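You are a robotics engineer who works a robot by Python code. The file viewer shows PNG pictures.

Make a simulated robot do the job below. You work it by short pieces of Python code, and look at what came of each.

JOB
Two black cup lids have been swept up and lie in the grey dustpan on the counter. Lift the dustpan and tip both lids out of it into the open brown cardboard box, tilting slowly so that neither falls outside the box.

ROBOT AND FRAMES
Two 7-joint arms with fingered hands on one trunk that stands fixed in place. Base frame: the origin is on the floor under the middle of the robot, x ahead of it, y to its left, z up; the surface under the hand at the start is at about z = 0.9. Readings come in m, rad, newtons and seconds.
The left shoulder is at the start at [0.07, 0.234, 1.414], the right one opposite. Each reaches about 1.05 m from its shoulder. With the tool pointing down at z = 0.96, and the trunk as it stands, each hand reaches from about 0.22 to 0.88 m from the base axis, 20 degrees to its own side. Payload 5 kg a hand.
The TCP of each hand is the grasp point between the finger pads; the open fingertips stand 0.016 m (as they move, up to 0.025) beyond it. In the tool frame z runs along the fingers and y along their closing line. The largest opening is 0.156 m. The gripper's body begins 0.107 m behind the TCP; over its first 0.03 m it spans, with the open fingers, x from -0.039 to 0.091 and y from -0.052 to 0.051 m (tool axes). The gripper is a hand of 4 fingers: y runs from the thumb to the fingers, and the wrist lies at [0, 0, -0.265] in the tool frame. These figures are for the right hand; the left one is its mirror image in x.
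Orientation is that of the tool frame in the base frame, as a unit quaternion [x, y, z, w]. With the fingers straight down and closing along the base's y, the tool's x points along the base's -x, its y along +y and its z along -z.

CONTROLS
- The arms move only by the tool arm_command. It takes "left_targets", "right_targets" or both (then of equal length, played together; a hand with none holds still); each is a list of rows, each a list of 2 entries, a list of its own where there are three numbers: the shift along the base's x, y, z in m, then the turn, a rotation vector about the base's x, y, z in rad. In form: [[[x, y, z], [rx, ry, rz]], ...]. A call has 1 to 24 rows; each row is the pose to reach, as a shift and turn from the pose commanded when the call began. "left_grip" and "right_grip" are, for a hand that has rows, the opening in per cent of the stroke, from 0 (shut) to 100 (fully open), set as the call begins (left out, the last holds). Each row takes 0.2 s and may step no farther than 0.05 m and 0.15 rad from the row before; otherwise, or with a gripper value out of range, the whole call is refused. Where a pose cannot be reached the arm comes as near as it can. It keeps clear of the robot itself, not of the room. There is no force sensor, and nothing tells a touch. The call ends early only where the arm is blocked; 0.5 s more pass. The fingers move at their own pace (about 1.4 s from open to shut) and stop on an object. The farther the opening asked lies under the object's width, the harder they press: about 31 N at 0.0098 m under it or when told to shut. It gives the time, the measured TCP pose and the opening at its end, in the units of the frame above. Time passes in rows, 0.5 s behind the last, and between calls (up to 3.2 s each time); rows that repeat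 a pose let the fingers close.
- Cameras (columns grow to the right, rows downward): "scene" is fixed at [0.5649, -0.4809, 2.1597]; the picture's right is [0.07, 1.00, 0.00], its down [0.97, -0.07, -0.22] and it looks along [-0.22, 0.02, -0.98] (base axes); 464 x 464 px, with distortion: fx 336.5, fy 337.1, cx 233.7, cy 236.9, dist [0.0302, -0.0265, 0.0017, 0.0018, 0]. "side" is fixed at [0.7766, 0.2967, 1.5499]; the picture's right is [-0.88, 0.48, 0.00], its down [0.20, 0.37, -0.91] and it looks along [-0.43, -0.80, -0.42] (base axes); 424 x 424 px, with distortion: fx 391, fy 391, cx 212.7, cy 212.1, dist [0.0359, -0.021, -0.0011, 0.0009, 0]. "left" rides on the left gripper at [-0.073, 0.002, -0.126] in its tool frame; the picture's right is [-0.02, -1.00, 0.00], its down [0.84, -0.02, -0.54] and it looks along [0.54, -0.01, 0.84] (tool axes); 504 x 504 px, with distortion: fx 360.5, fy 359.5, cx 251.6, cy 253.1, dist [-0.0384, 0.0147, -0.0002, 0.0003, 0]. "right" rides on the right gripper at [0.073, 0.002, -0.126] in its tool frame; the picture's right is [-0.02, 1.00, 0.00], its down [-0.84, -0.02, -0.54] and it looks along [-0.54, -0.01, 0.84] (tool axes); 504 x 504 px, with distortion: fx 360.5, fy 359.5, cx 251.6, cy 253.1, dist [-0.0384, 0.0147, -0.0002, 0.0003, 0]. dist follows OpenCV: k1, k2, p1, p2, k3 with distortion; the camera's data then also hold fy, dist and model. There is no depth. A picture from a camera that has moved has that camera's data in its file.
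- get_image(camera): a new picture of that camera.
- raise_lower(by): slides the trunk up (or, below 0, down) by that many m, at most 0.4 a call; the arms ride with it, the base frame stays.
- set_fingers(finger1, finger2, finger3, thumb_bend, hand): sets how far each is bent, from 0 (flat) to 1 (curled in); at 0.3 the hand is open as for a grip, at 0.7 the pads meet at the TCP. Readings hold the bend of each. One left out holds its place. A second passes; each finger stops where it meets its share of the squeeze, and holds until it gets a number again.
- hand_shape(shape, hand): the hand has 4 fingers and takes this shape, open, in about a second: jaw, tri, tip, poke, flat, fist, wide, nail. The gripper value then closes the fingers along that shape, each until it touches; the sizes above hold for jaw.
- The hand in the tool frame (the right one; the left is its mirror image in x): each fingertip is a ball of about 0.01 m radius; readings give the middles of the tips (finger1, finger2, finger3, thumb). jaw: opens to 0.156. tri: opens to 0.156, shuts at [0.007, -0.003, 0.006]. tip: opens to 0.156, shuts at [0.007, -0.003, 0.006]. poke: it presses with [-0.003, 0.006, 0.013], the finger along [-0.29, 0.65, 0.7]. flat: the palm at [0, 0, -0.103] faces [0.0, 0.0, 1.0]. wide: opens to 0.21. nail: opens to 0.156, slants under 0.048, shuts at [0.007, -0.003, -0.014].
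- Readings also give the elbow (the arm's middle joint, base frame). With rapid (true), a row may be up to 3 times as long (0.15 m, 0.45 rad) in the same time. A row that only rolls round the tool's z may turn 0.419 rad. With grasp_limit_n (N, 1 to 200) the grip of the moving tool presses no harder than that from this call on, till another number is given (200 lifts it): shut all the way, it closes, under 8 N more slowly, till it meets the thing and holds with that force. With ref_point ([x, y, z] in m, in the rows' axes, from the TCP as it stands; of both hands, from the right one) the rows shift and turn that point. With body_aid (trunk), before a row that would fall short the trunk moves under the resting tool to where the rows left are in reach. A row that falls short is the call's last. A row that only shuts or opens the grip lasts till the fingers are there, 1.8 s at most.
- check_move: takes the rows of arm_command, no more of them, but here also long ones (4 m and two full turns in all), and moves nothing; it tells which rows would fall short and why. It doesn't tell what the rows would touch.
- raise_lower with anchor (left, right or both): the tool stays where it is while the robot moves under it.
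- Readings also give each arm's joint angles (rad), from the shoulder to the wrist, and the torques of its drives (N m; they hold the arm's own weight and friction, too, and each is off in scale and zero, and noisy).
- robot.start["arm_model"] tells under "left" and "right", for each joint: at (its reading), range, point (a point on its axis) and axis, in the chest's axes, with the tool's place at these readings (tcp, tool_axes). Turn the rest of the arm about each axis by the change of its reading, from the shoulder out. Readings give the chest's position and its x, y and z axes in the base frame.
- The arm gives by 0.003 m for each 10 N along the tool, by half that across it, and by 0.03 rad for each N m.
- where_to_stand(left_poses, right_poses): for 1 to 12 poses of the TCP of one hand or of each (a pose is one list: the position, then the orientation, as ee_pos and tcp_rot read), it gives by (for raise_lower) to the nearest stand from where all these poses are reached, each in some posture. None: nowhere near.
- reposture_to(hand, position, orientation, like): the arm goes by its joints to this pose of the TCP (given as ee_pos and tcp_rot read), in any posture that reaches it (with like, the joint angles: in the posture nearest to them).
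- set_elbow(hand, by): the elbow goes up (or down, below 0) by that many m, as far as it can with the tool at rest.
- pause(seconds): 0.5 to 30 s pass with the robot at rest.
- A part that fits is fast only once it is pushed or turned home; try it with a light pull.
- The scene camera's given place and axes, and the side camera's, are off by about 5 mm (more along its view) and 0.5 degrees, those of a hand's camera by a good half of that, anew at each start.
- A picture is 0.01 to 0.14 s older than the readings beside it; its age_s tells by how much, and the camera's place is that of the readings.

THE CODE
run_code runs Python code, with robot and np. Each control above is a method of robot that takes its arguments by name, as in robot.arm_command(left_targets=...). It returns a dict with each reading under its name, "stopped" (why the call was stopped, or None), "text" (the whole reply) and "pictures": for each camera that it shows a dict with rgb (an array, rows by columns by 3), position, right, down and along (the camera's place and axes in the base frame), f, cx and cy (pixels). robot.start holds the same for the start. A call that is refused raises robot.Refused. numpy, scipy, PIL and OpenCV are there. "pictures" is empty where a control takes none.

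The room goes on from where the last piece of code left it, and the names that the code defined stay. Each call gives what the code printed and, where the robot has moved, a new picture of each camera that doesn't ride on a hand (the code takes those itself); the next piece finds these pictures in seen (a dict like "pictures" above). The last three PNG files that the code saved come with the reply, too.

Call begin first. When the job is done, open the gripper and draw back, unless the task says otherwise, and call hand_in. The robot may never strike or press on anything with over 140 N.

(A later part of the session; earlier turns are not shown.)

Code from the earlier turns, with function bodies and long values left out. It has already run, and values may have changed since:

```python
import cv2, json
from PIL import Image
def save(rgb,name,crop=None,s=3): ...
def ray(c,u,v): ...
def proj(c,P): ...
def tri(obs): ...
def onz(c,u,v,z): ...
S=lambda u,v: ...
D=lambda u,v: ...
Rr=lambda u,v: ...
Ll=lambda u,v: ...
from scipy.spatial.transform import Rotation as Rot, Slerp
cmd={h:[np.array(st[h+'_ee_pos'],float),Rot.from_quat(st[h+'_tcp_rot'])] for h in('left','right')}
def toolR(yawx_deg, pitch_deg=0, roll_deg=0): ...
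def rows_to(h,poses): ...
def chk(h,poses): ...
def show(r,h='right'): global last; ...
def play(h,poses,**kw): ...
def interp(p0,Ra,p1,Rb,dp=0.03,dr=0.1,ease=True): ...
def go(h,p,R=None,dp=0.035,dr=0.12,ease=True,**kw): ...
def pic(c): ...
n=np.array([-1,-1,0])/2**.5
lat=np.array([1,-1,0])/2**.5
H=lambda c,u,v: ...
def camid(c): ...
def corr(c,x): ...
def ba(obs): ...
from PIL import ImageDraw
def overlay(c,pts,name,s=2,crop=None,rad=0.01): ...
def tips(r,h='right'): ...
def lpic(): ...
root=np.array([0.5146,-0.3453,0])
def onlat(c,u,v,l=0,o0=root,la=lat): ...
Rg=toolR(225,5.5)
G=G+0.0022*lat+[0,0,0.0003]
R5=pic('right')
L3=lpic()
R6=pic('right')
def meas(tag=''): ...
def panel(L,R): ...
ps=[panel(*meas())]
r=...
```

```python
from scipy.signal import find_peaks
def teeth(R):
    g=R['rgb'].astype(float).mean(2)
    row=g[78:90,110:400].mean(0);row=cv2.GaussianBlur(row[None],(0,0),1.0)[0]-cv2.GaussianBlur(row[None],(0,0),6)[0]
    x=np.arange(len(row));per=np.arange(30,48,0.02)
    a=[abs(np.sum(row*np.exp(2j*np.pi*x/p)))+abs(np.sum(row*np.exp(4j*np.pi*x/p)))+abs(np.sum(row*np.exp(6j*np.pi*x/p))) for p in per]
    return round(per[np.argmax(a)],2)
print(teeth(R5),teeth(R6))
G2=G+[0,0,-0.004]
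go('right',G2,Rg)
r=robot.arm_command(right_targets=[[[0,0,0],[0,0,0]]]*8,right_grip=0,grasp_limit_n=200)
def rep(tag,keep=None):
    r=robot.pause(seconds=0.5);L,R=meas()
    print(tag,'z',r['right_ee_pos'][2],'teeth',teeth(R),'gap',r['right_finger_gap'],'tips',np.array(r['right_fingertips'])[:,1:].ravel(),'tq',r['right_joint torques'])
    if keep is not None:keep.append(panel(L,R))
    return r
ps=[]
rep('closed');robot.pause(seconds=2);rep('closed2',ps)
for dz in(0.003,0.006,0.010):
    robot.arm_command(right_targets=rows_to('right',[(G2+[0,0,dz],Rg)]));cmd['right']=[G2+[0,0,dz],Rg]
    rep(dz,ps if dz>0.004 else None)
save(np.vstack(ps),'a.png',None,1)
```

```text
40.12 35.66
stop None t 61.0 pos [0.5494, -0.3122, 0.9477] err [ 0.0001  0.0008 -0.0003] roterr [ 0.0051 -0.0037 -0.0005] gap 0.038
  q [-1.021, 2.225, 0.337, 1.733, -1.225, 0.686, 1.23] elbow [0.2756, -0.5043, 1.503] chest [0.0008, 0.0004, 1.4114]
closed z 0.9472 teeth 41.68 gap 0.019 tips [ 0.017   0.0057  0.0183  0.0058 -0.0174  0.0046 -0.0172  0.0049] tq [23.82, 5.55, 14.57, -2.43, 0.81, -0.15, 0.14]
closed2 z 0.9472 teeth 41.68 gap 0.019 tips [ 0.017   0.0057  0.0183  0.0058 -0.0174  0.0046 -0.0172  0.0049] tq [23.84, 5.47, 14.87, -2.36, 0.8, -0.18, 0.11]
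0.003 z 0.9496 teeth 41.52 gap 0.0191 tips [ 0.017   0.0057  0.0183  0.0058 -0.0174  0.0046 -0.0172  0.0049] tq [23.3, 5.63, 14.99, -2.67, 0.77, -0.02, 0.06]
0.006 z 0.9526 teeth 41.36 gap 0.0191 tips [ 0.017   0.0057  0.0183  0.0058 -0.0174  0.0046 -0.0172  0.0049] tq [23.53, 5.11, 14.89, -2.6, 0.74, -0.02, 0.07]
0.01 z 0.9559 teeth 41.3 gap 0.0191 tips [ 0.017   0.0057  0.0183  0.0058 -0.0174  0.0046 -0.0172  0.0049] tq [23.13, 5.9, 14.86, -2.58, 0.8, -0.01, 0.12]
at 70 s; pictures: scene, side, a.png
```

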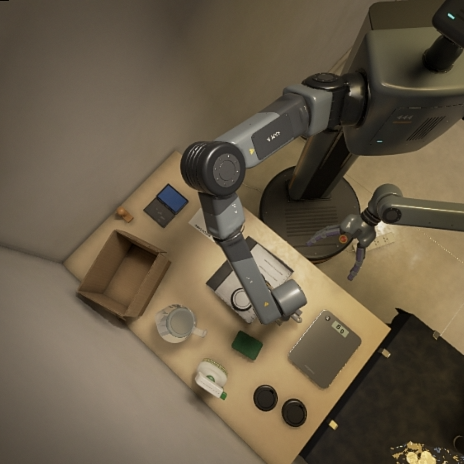

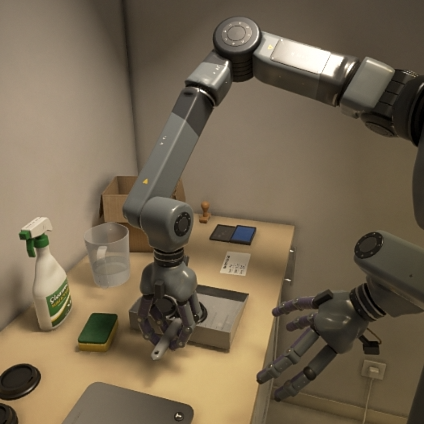

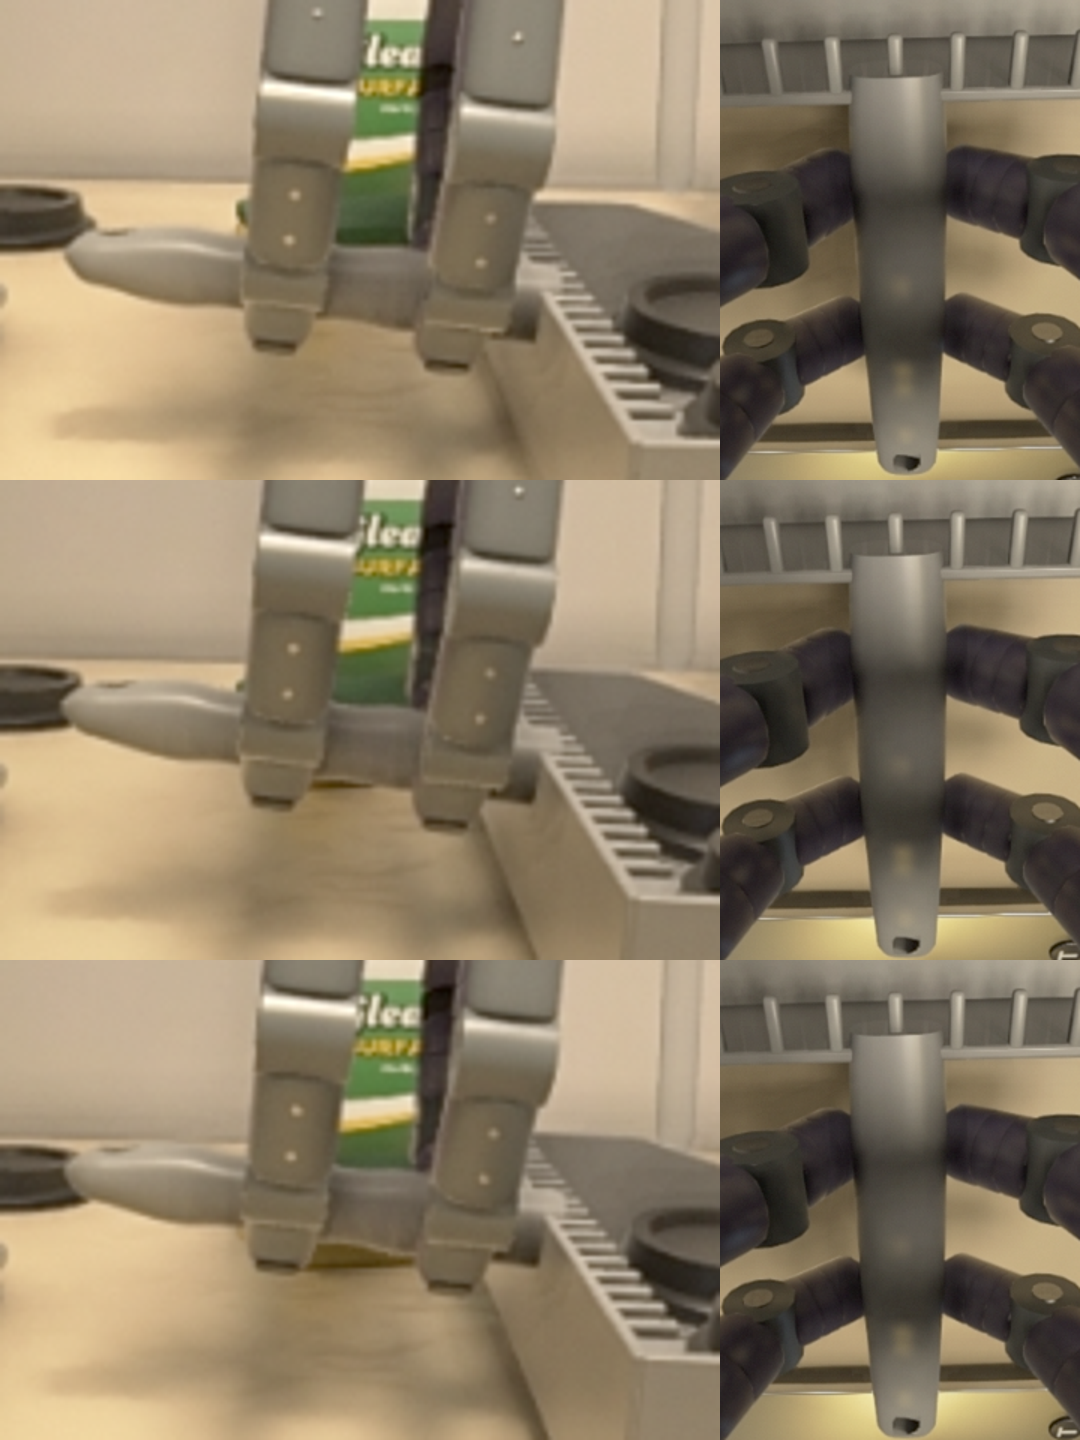

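```python
ps=[]
def step(p,R):
    r=robot.arm_command(right_targets=rows_to('right',interp(*cmd['right'],p,R,0.005,0.02)));cmd['right']=[np.array(p),R];return r
step(G2+[0,0,0.016],toolR(225,4.5));rep('16')
step(G2+[0,0,0.024],toolR(225,3.0));rep('24',ps)
robot.pause(seconds=5);rep('wait',ps)
robot.pause(seconds=10);r=rep('wait',ps);show(r)
save(np.vstack(ps),'a.png',None,1)
```

```text
16 z 0.9636 teeth 41.3 gap 0.0191 tips [ 0.017   0.0057  0.0183  0.0058 -0.0174  0.0046 -0.0172  0.0049] tq [23.98, 5.83, 14.82, -2.81, 0.67, 0.09, 0.1]
24 z 0.9712 teeth 41.3 gap 0.0191 tips [ 0.017   0.0057  0.0183  0.0058 -0.0174  0.0046 -0.0172  0.0049] tq [23.77, 5.45, 14.88, -2.77, 0.76, 0.11, 0.09]
wait z 0.9712 teeth 41.3 gap 0.0191 tips [ 0.017   0.0057  0.0183  0.0058 -0.0178  0.0047 -0.0172  0.0049] tq [24.19, 5.69, 14.88, -2.67, 0.79, 0.07, 0.1]
wait z 0.9712 teeth 41.32 gap 0.0191 tips [ 0.017   0.0057  0.0183  0.0058 -0.0178  0.0047 -0.0172  0.0049] tq [24.34, 5.87, 14.84, -2.78, 0.78, 0.11, 0.07]
stop None t 88.5 pos [0.5509, -0.3123, 0.9712] err [ 0.0016  0.0007 -0.0008] roterr [-0.002  -0.0005  0.0012] gap 0.0191
  q [-0.963, 2.251, 0.33, 1.745, -1.21, 0.763, 1.251] elbow [0.2791, -0.5002, 1.5164] chest [0.0019, 0.0004, 1.4116]
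at 88 s; pictures: scene, side, a.png
```

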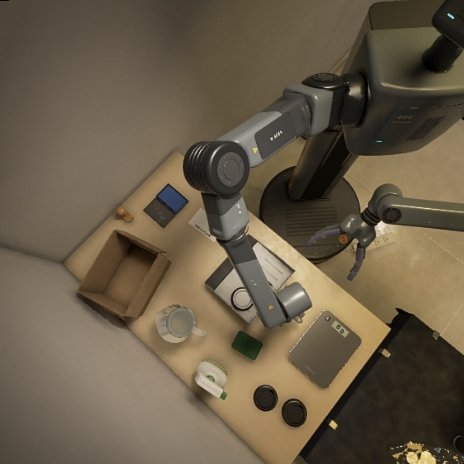

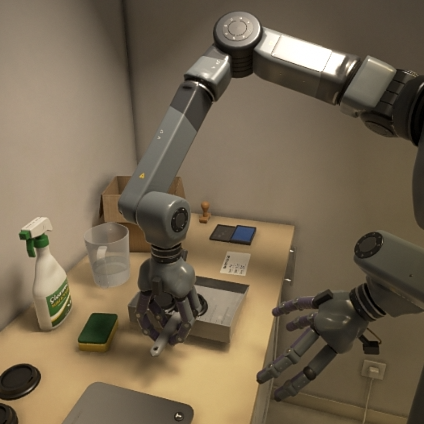

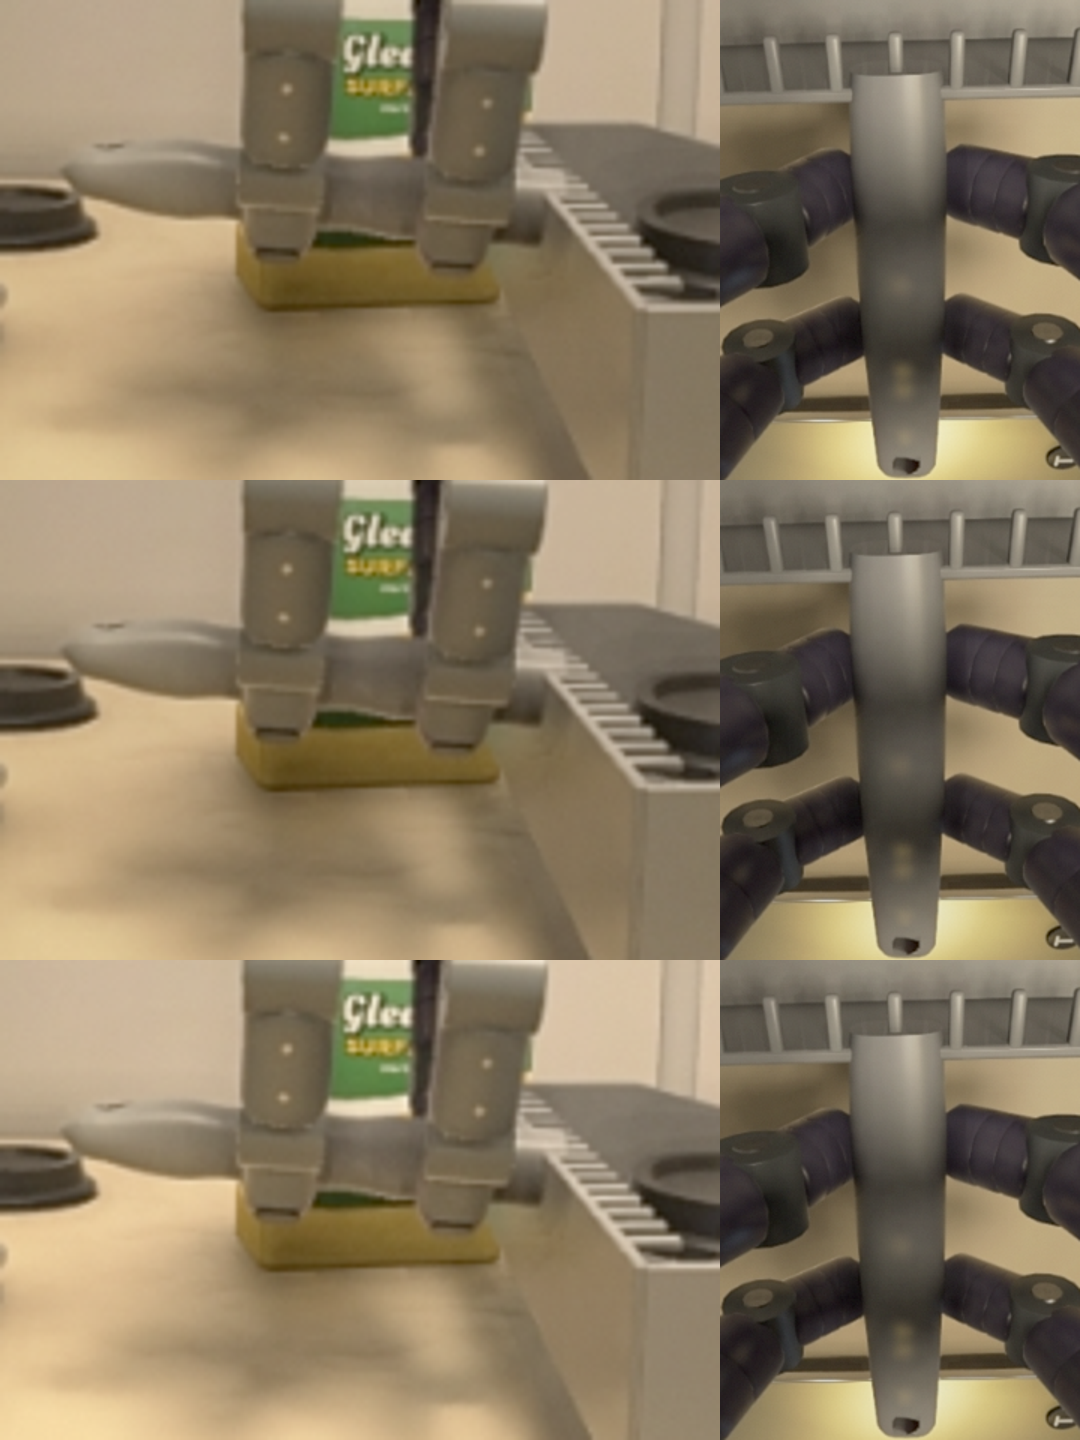

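```python
ok=True
for z,pt in((0.06,1.5),(0.13,0.0),(0.20,0.0),(0.26,0.0)):
    go('right',G2+[0,0,z],toolR(225,pt),dp=0.012,dr=0.02)
    t=teeth(pic('right'));print('teeth',t)
    if t<40.6: ok=False;break
if ok:
    go('left',[0.33,-0.12,1.25],toolR(280,-42))
    L=lpic();save(L['rgb'][::-1,::-1],'a.png',None,2)
print(tri([S(450,612),D(112,222)]))
```

```text
stop None t 89.9 pos [0.5499, -0.3113, 1.0069] err [ 0.0006  0.0017 -0.0011] roterr [-0.003  -0.0032  0.0004] gap 0.0191
  q [-0.895, 2.227, 0.349, 1.772, -1.225, 0.862, 1.269] elbow [0.2608, -0.5055, 1.5289] chest [-0.0005, -0.0006, 1.4136]
teeth 41.32
stop None t 92.2 pos [0.5502, -0.3139, 1.0769] err [ 0.0009 -0.0009 -0.0011] roterr [-0.0008  0.0018  0.0005] gap 0.0191
  q [-0.738, 2.211, 0.339, 1.806, -1.176, 1.018, 1.25] elbow [0.2399, -0.5078, 1.5536] chest [-0.0007, -0.0008, 1.4136]
teeth 41.32
stop None t 94.3 pos [0.5494, -0.312, 1.1463] err [ 0.0001  0.001  -0.0017] roterr [-0.0008  0.0018  0.0005] gap 0.0191
  q [-0.586, 2.187, 0.335, 1.829, -1.131, 1.148, 1.23] elbow [0.2127, -0.5151, 1.5723] chest [-0.0007, -0.0008, 1.4136]
teeth 41.3
stop None t 96.4 pos [0.5496, -0.3103, 1.2078] err [ 0.0003  0.0027 -0.0002] roterr [-0.0008  0.0018  0.0005] gap 0.0191
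  q [-0.496, 2.168, 0.374, 1.819, -1.1, 1.274, 1.22] elbow [0.1932, -0.5174, 1.5839] chest [-0.0007, -0.0009, 1.4137]
teeth 41.28
stop None t 99.2 pos [0.3307, -0.1186, 1.251] err [0.0007 0.0014 0.001 ] roterr [ 0.0028 -0.0046 -0.0012] gap 0.1557
  q [1.686, 0.859, -1.569, 2.405, -1.592, 0.853, 1.768] elbow [0.3234, 0.4819, 1.4497] chest [-0.0004, 0.0002, 1.4216]
(array([ 0.7487, -0.5608,  1.1626]), [0.0008, 0.0008])
at 99 s; pictures: scene, side, a.png
```

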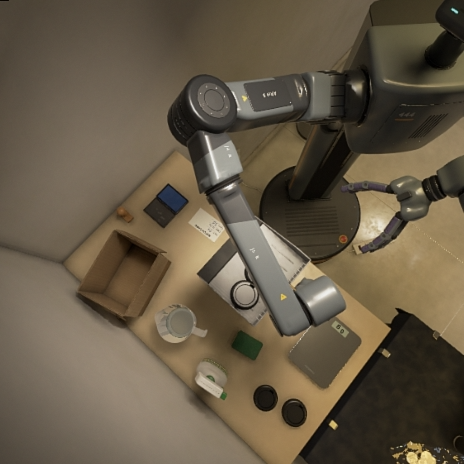

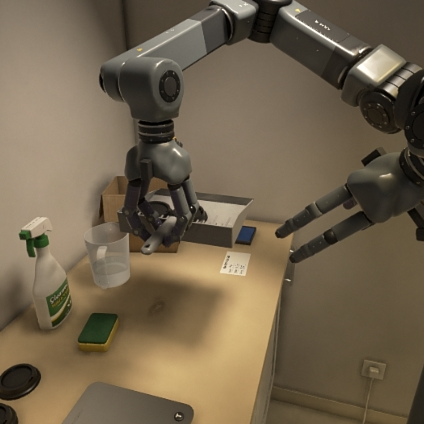

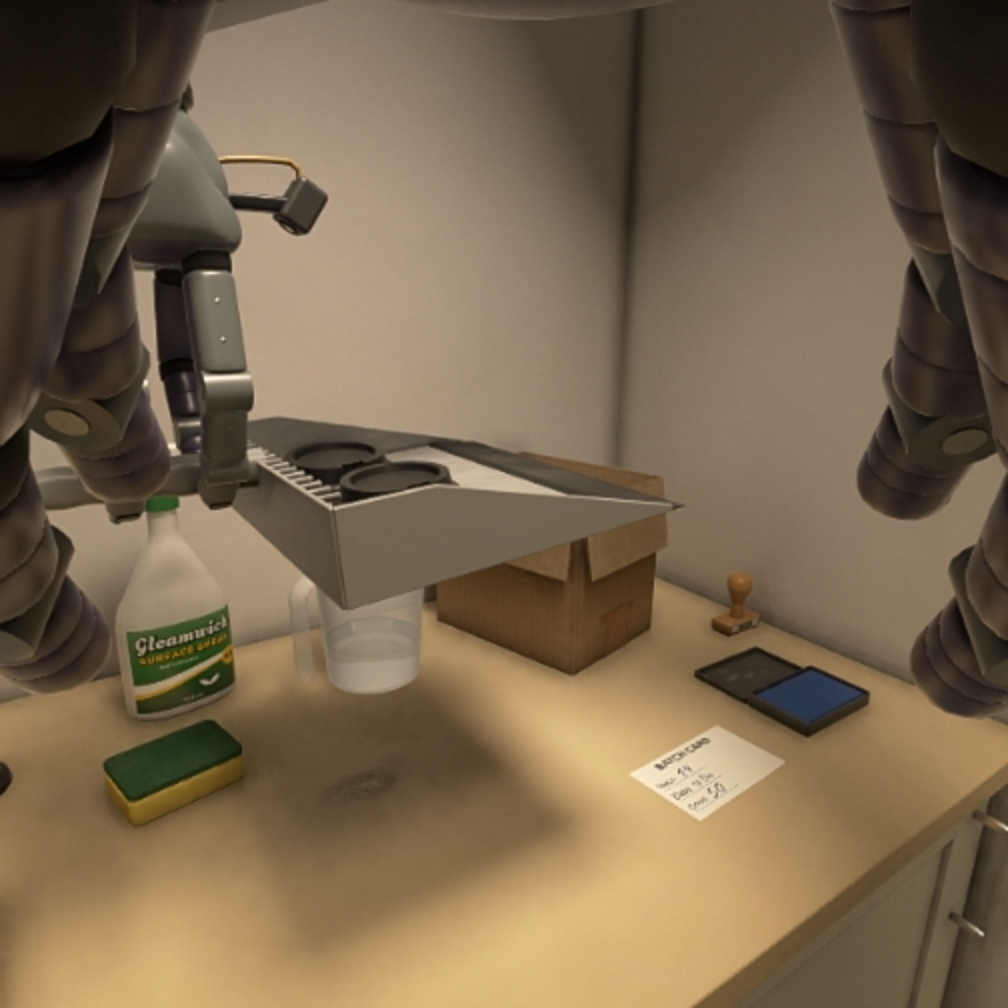

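```python
def toolpt(nn,ll,z):
    p=root+nn*n+ll*lat+[0,0,z]
    q=Rg.inv().apply(p-(G2+[0,0,-0.0008]))
    return Rot.from_rotvec([0,-np.radians(1.2),0]).apply(q)
lipT=toolpt(0.212,0,0.900);lipFT=toolpt(0.212,0.121,0.900);lipNT=toolpt(0.212,-0.121,0.900)
bkNT=toolpt(-0.004,-0.122,0.9445);bkFT=toolpt(-0.004,0.122,0.9445);bkNb=toolpt(-0.004,-0.122,0.899)
print(lipT)
BOX=np.array([[0.2765,-0.8505,1.097],[0.4626,-0.964,1.097],[0.5507,-0.818,1.097],[0.3634,-0.7085,1.097]])
def ov(c,r,crop,s,flip=False,gam=0.8):
    p=np.array(r['right_ee_pos']);R=Rot.from_quat(r['right_tcp_rot'])
    im=Image.fromarray((255*(c['rgb']/255.)**gam).astype(np.uint8));im=im.resize((im.width*s,im.height*s),Image.BICUBIC);d=ImageDraw.Draw(im)
    for P,col in((p+R.apply([lipFT,lipNT,bkNT,bkFT,bkNb]),'lime'),(BOX,'red')):
        for u,v in (proj(c,P)+.5)*s:d.ellipse([u-4,v-4,u+4,v+4],outline=col,width=2)
    if flip: im=im.rotate(180)
    return im.crop([k*s for k in crop])
r=robot.pause(seconds=0.5)
ov(lpic(),r,(100,170,400,350),4,True).save('a.png');ov(pic('side'),r,(70,140,290,290),5).save('b.png');ov(pic('scene'),r,(60,190,330,350),4).save('c.png')
bc=BOX.mean(0);hd=238.7;f=np.array([np.cos(np.radians(hd)),np.sin(np.radians(hd)),0]);lb=np.array([-f[1],f[0],0]);print(bc,f,lb)
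LIP=bc-0.04*f-0.0385*lb;LIP[2]=1.122
def pour(tp,lip=None):
    R=toolR(hd,tp);return ((LIP if lip is None else lip)-R.apply(lipT),R)
print([pour(a)[0] for a in(0,20,40,55)])
chk('right',[pour(0,LIP+[0,0,0.05])]+[pour(a) for a in(5,15,25,35,45,50,55,60)])
```

```text
[0.2622 0.0017 0.0276]
[ 0.4133 -0.8352  1.097 ] [-0.5195 -0.8545  0.    ] [ 0.8545 -0.5195  0.    ]
[array([ 0.5389, -0.5579,  1.1496]), array([ 0.5257, -0.5795,  1.2376]), array([ 0.4978, -0.6255,  1.3117]), array([ 0.469 , -0.6728,  1.3526])]
every row is in reach
right fingertips at the last pose, as now bent (base frame): [[0.441, -0.686, 1.341], [0.452, -0.668, 1.379], [0.482, -0.686, 1.379], [0.47, -0.704, 1.341]]
at 100 s; pictures: scene, side, a.png, b.png, c.png
```

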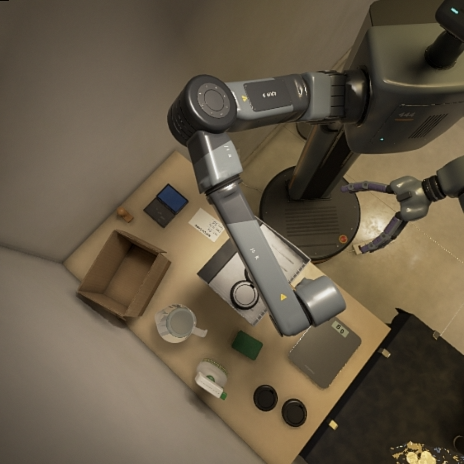

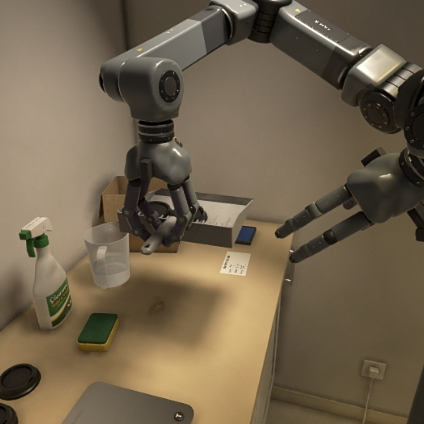

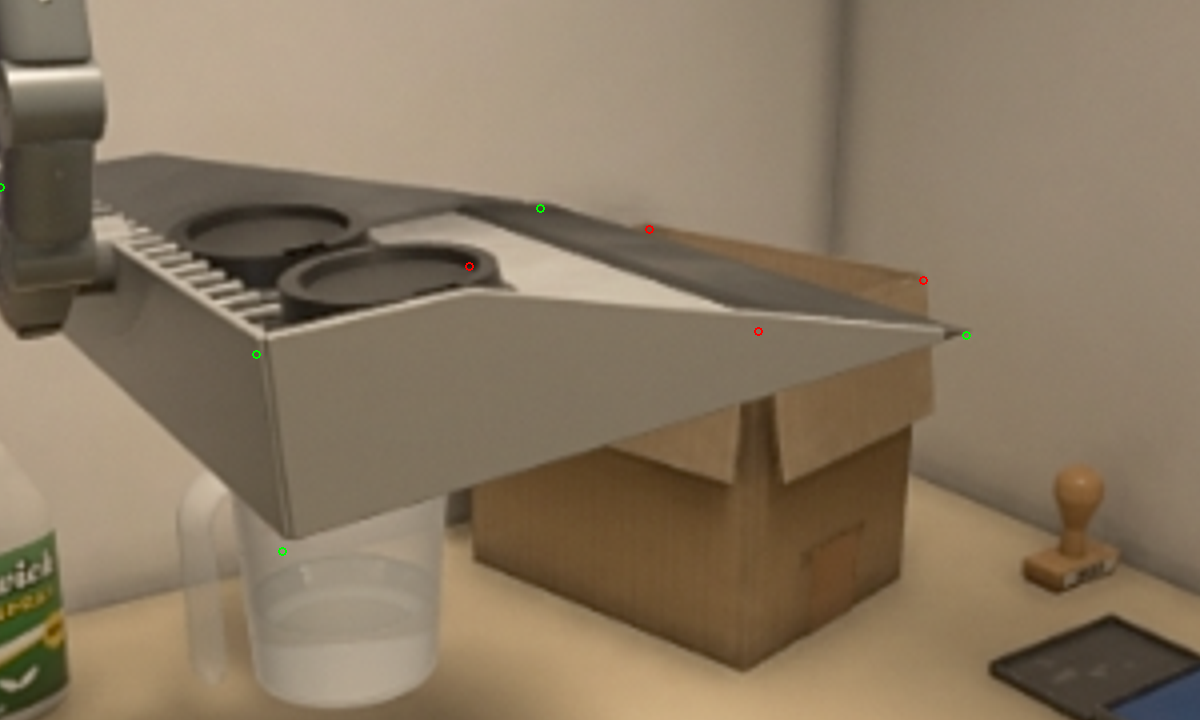

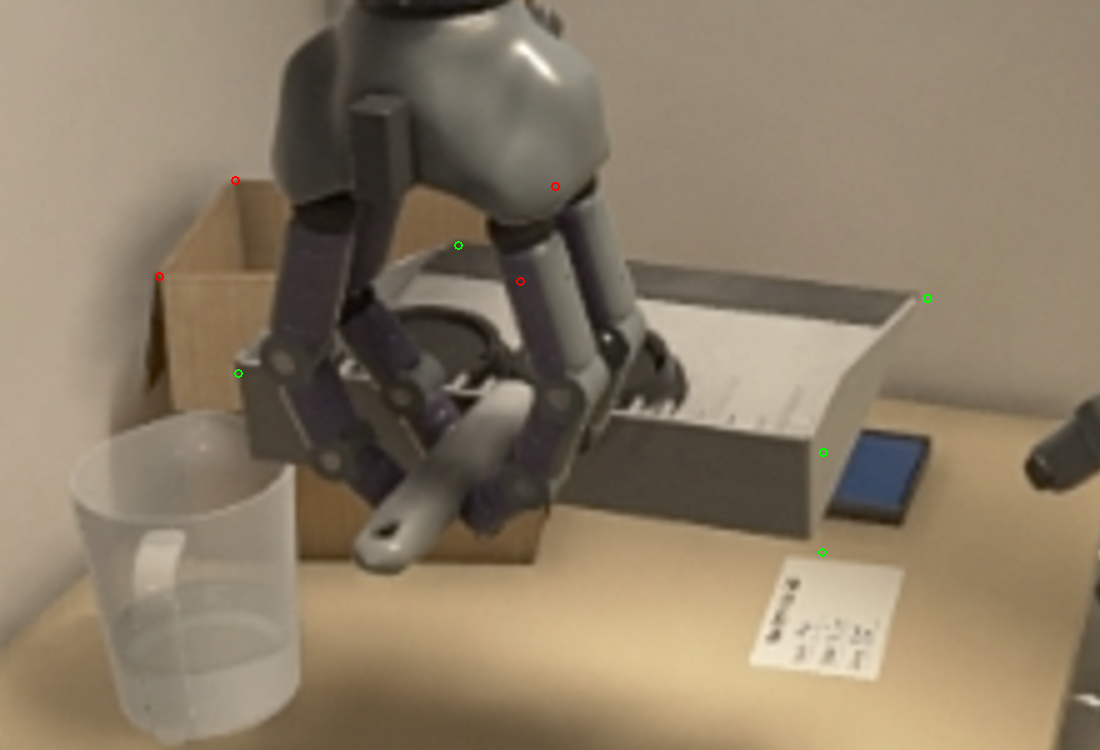

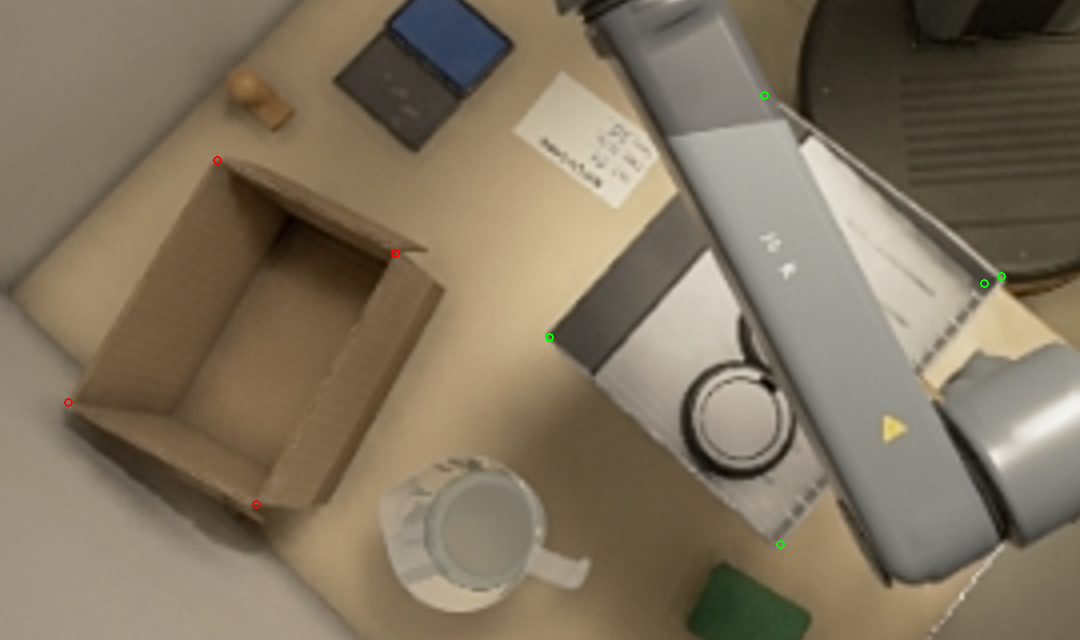

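```python
p1,R1_=pour(0,LIP+[0,0,0.055])
pm=(cmd['right'][0]+p1)/2
go('right',pm,toolR((225+hd)/2,0),dp=0.015,dr=0.03)
t=teeth(pic('right'));print(t)
if t>40.6:
    go('right',p1,R1_,dp=0.015,dr=0.03);print(teeth(pic('right')))
r=robot.pause(seconds=0.5)
ov(lpic(),r,(100,130,400,350),4,True).save('a.png');ov(pic('side'),r,(50,110,270,290),5).save('b.png');ov(pic('scene'),r,(40,170,310,350),4).save('c.png')
```

```text
stop None t 103.1 pos [0.5455, -0.4348, 1.2055] err [ 0.0014  0.0006 -0.0008] roterr [ 0.0018  0.0009 -0.    ] gap 0.0191
  q [-0.358, 1.918, 0.246, 1.71, -1.262, 1.403, 0.883] elbow [0.1448, -0.5604, 1.5317] chest [0.0011, -0.0005, 1.4223]
41.2
stop None t 106.0 pos [0.5391, -0.5551, 1.2042] err [ 0.0002  0.0028 -0.0004] roterr [ 0.0008  0.0027 -0.0051] gap 0.0191
  q [-0.199, 1.773, 0.124, 1.508, -1.365, 1.508, 0.515] elbow [0.1166, -0.5773, 1.4901] chest [0.0013, -0.0008, 1.4222]
41.16
at 107 s; pictures: scene, side, a.png, b.png, c.png
```

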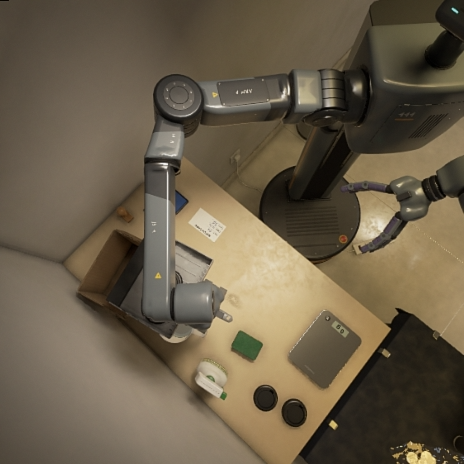

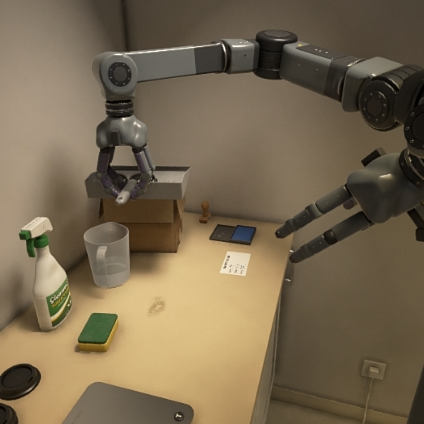

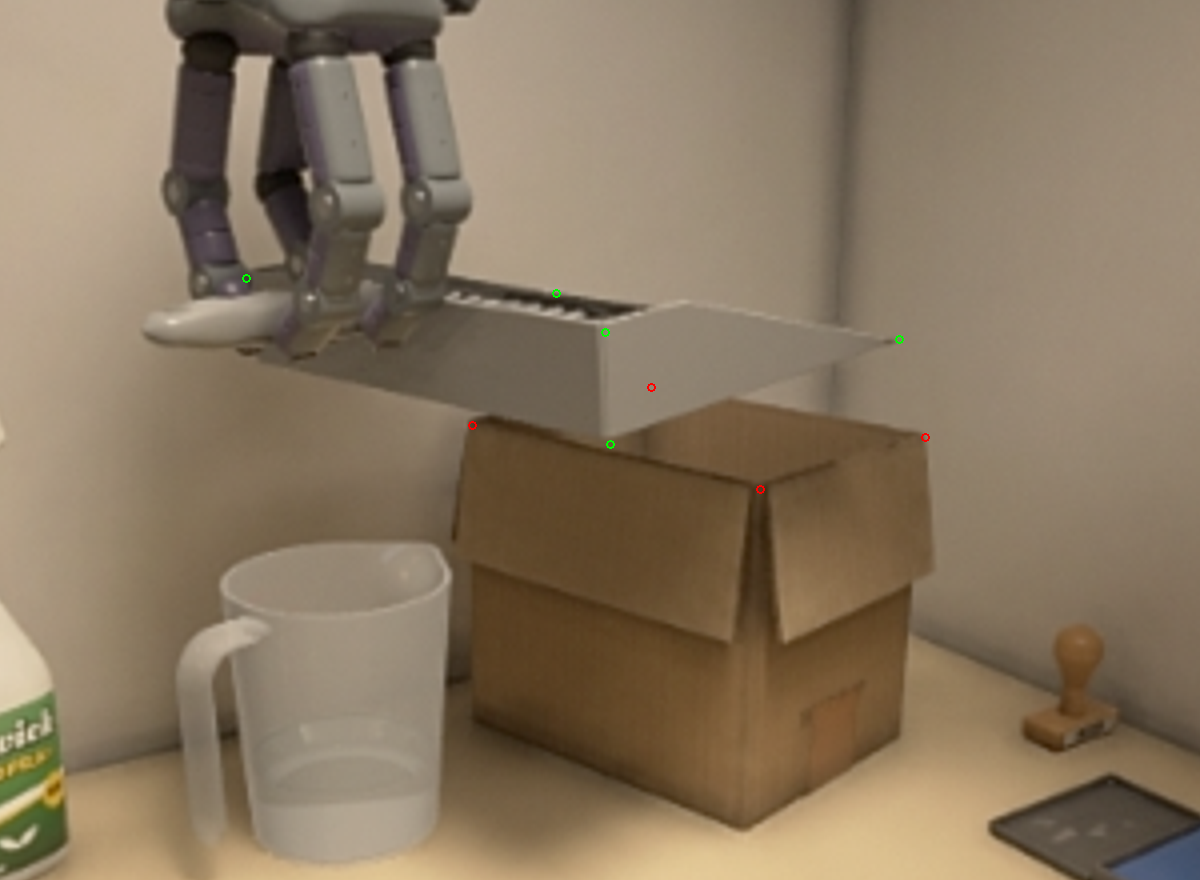

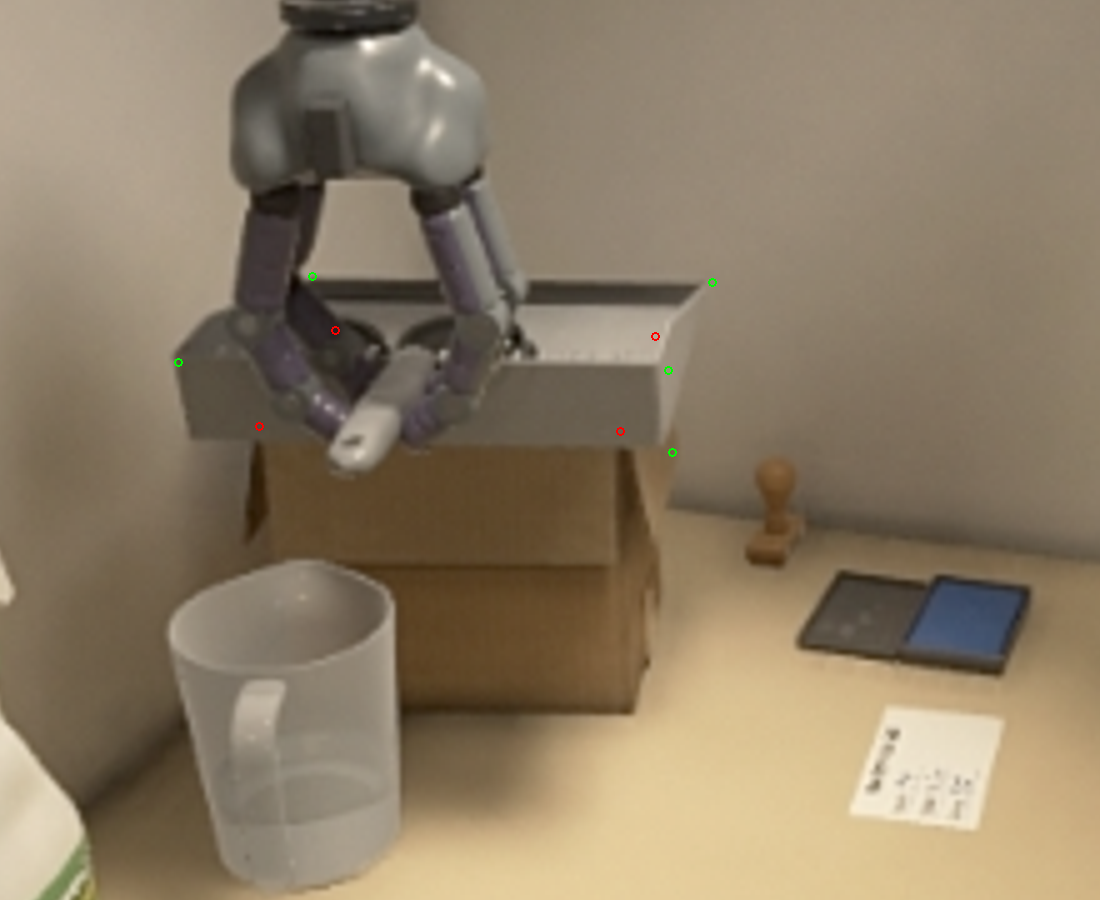

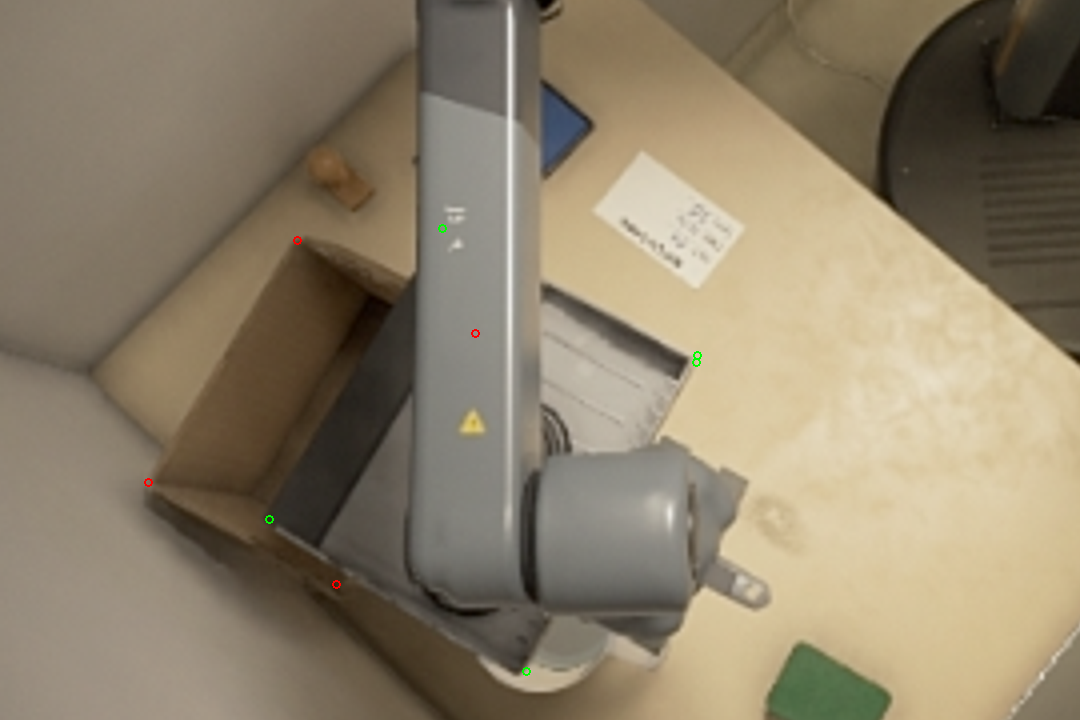

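```python
go('left',[0.40,-0.16,1.40],toolR(275,-35))
go('right',*pour(11),dp=0.008,dr=0.015)
def look():
    r=robot.pause(seconds=0.5);print('teeth',teeth(pic('right')))
    ov(lpic(),r,(130,110,370,350),4,True).save('a.png');ov(pic('side'),r,(50,90,230,270),5).save('b.png');return r
r=look()
```

```text
stop None t 108.7 pos [0.3985, -0.1596, 1.4012] err [-0.0015  0.0004  0.0012] roterr [ 0.0032 -0.0012 -0.0023] gap 0.1557
  q [1.847, 0.588, -1.384, 1.962, -1.192, 1.18, 1.515] elbow [0.3666, 0.4056, 1.5121] chest [0.0011, -0.0008, 1.4223]
stop None t 112.7 pos [0.5345, -0.5652, 1.1987] err [ 0.0009  0.0013 -0.0004] roterr [-0.0021  0.0001 -0.002 ] gap 0.0191
  q [-0.079, 1.363, 0.332, 1.487, -1.627, 1.721, 0.431] elbow [0.0969, -0.5807, 1.3605] chest [0.0009, -0.0008, 1.4241]
teeth 41.5
at 113 s; pictures: scene, side, a.png, b.png
```

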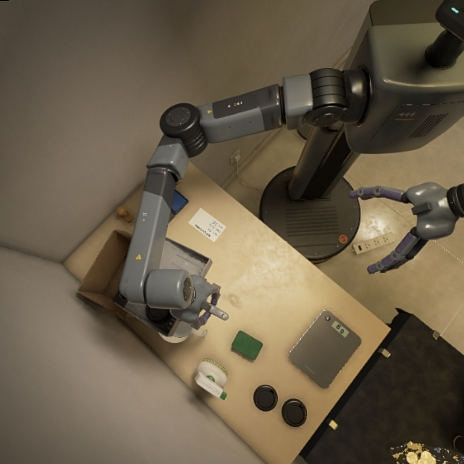

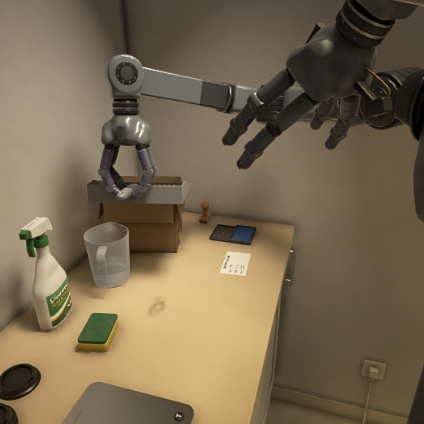

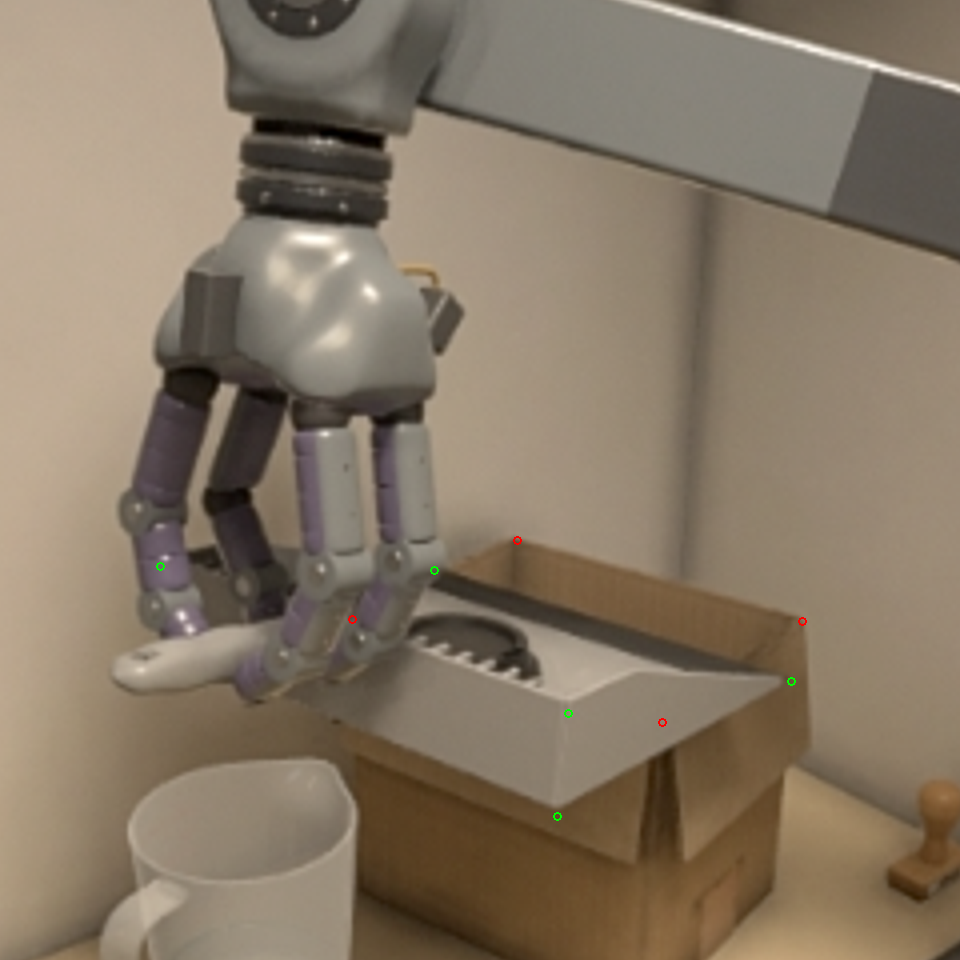

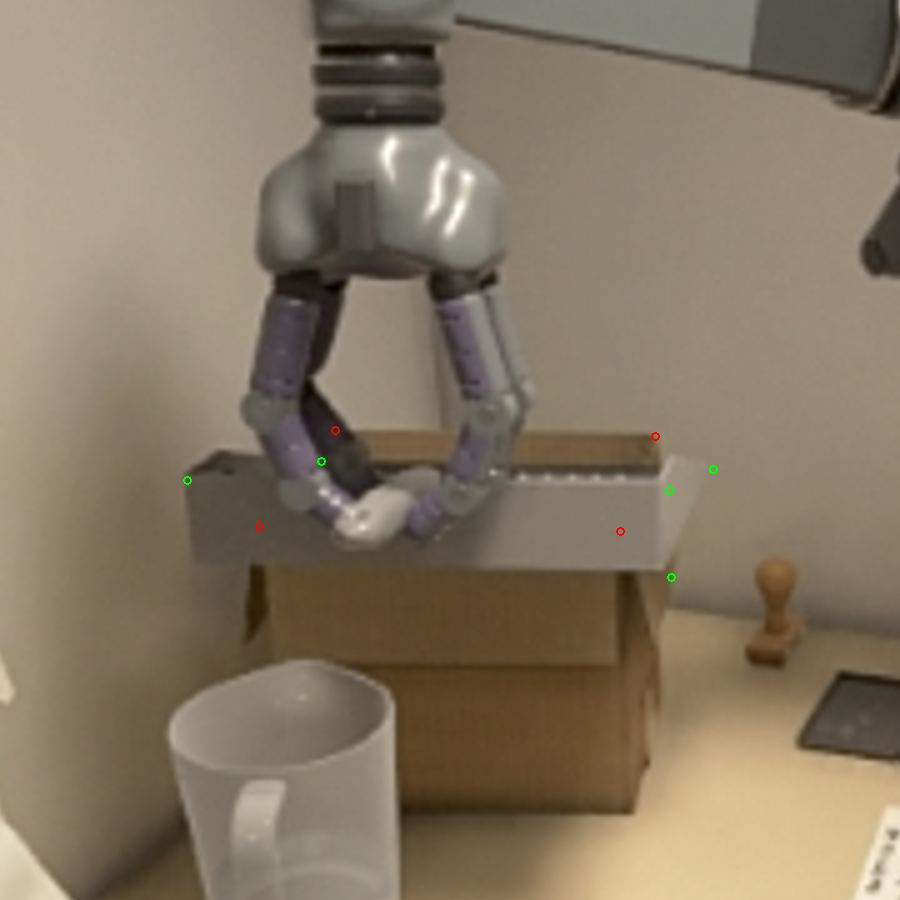

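```python
LIP=LIP-0.003*lb+[0,0,-0.002]
cur=11
def tilt(to,rate=0.4):
    global cur
    k=int(np.ceil(abs(to-cur)/rate));r=play('right',[pour(a) for a in np.linspace(cur,to,k+1)[1:]]);cur=to;return r
def crop2():
    a=Image.fromarray((255*(lpic()['rgb'][::-1,::-1]/255.)**0.8).astype(np.uint8)).crop((140,170,350,340)).resize((630,510),Image.BICUBIC)
    b=Image.fromarray((255*(pic('scene')['rgb']/255.)**0.8).astype(np.uint8)).crop((60,200,230,370)).resize((510,510),Image.BICUBIC)
    return np.hstack([np.array(a),np.array(b)])
ps=[]
for a in(16,20,24):
    r=tilt(a);robot.pause(seconds=0.7);ps.append(crop2());print(a,teeth(pic('right')))
    if r['stopped']:break
save(np.vstack(ps),'a.png',None,1)
```

```text
stop None t 116.3 pos [0.5286, -0.5692, 1.2181] err [ 0.0015  0.0023 -0.0007] roterr [ 0.0012  0.0013 -0.0003] gap 0.0191
  q [-0.101, 1.297, 0.45, 1.47, -1.62, 1.778, 0.387] elbow [0.0938, -0.5759, 1.3391] chest [0.0008, -0.0007, 1.4241]
16 41.48
stop None t 119.4 pos [0.5238, -0.5772, 1.2354] err [ 0.0006  0.0007 -0.0002] roterr [0.     0.0033 0.0004] gap 0.0191
  q [-0.101, 1.265, 0.515, 1.443, -1.6, 1.81, 0.358] elbow [0.0876, -0.5734, 1.331] chest [0.0008, -0.0006, 1.4241]
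20 41.52
stop None t 122.5 pos [0.5185, -0.5853, 1.2512] err [-0.0002  0.     -0.0007] roterr [ 0.0029 -0.0004  0.0001] gap 0.0191
  q [-0.15, 1.269, 0.59, 1.41, -1.534, 1.813, 0.33] elbow [0.0846, -0.5754, 1.3337] chest [0.0003, -0.0009, 1.4213]
24 41.34
at 123 s; pictures: scene, side, a.png
```

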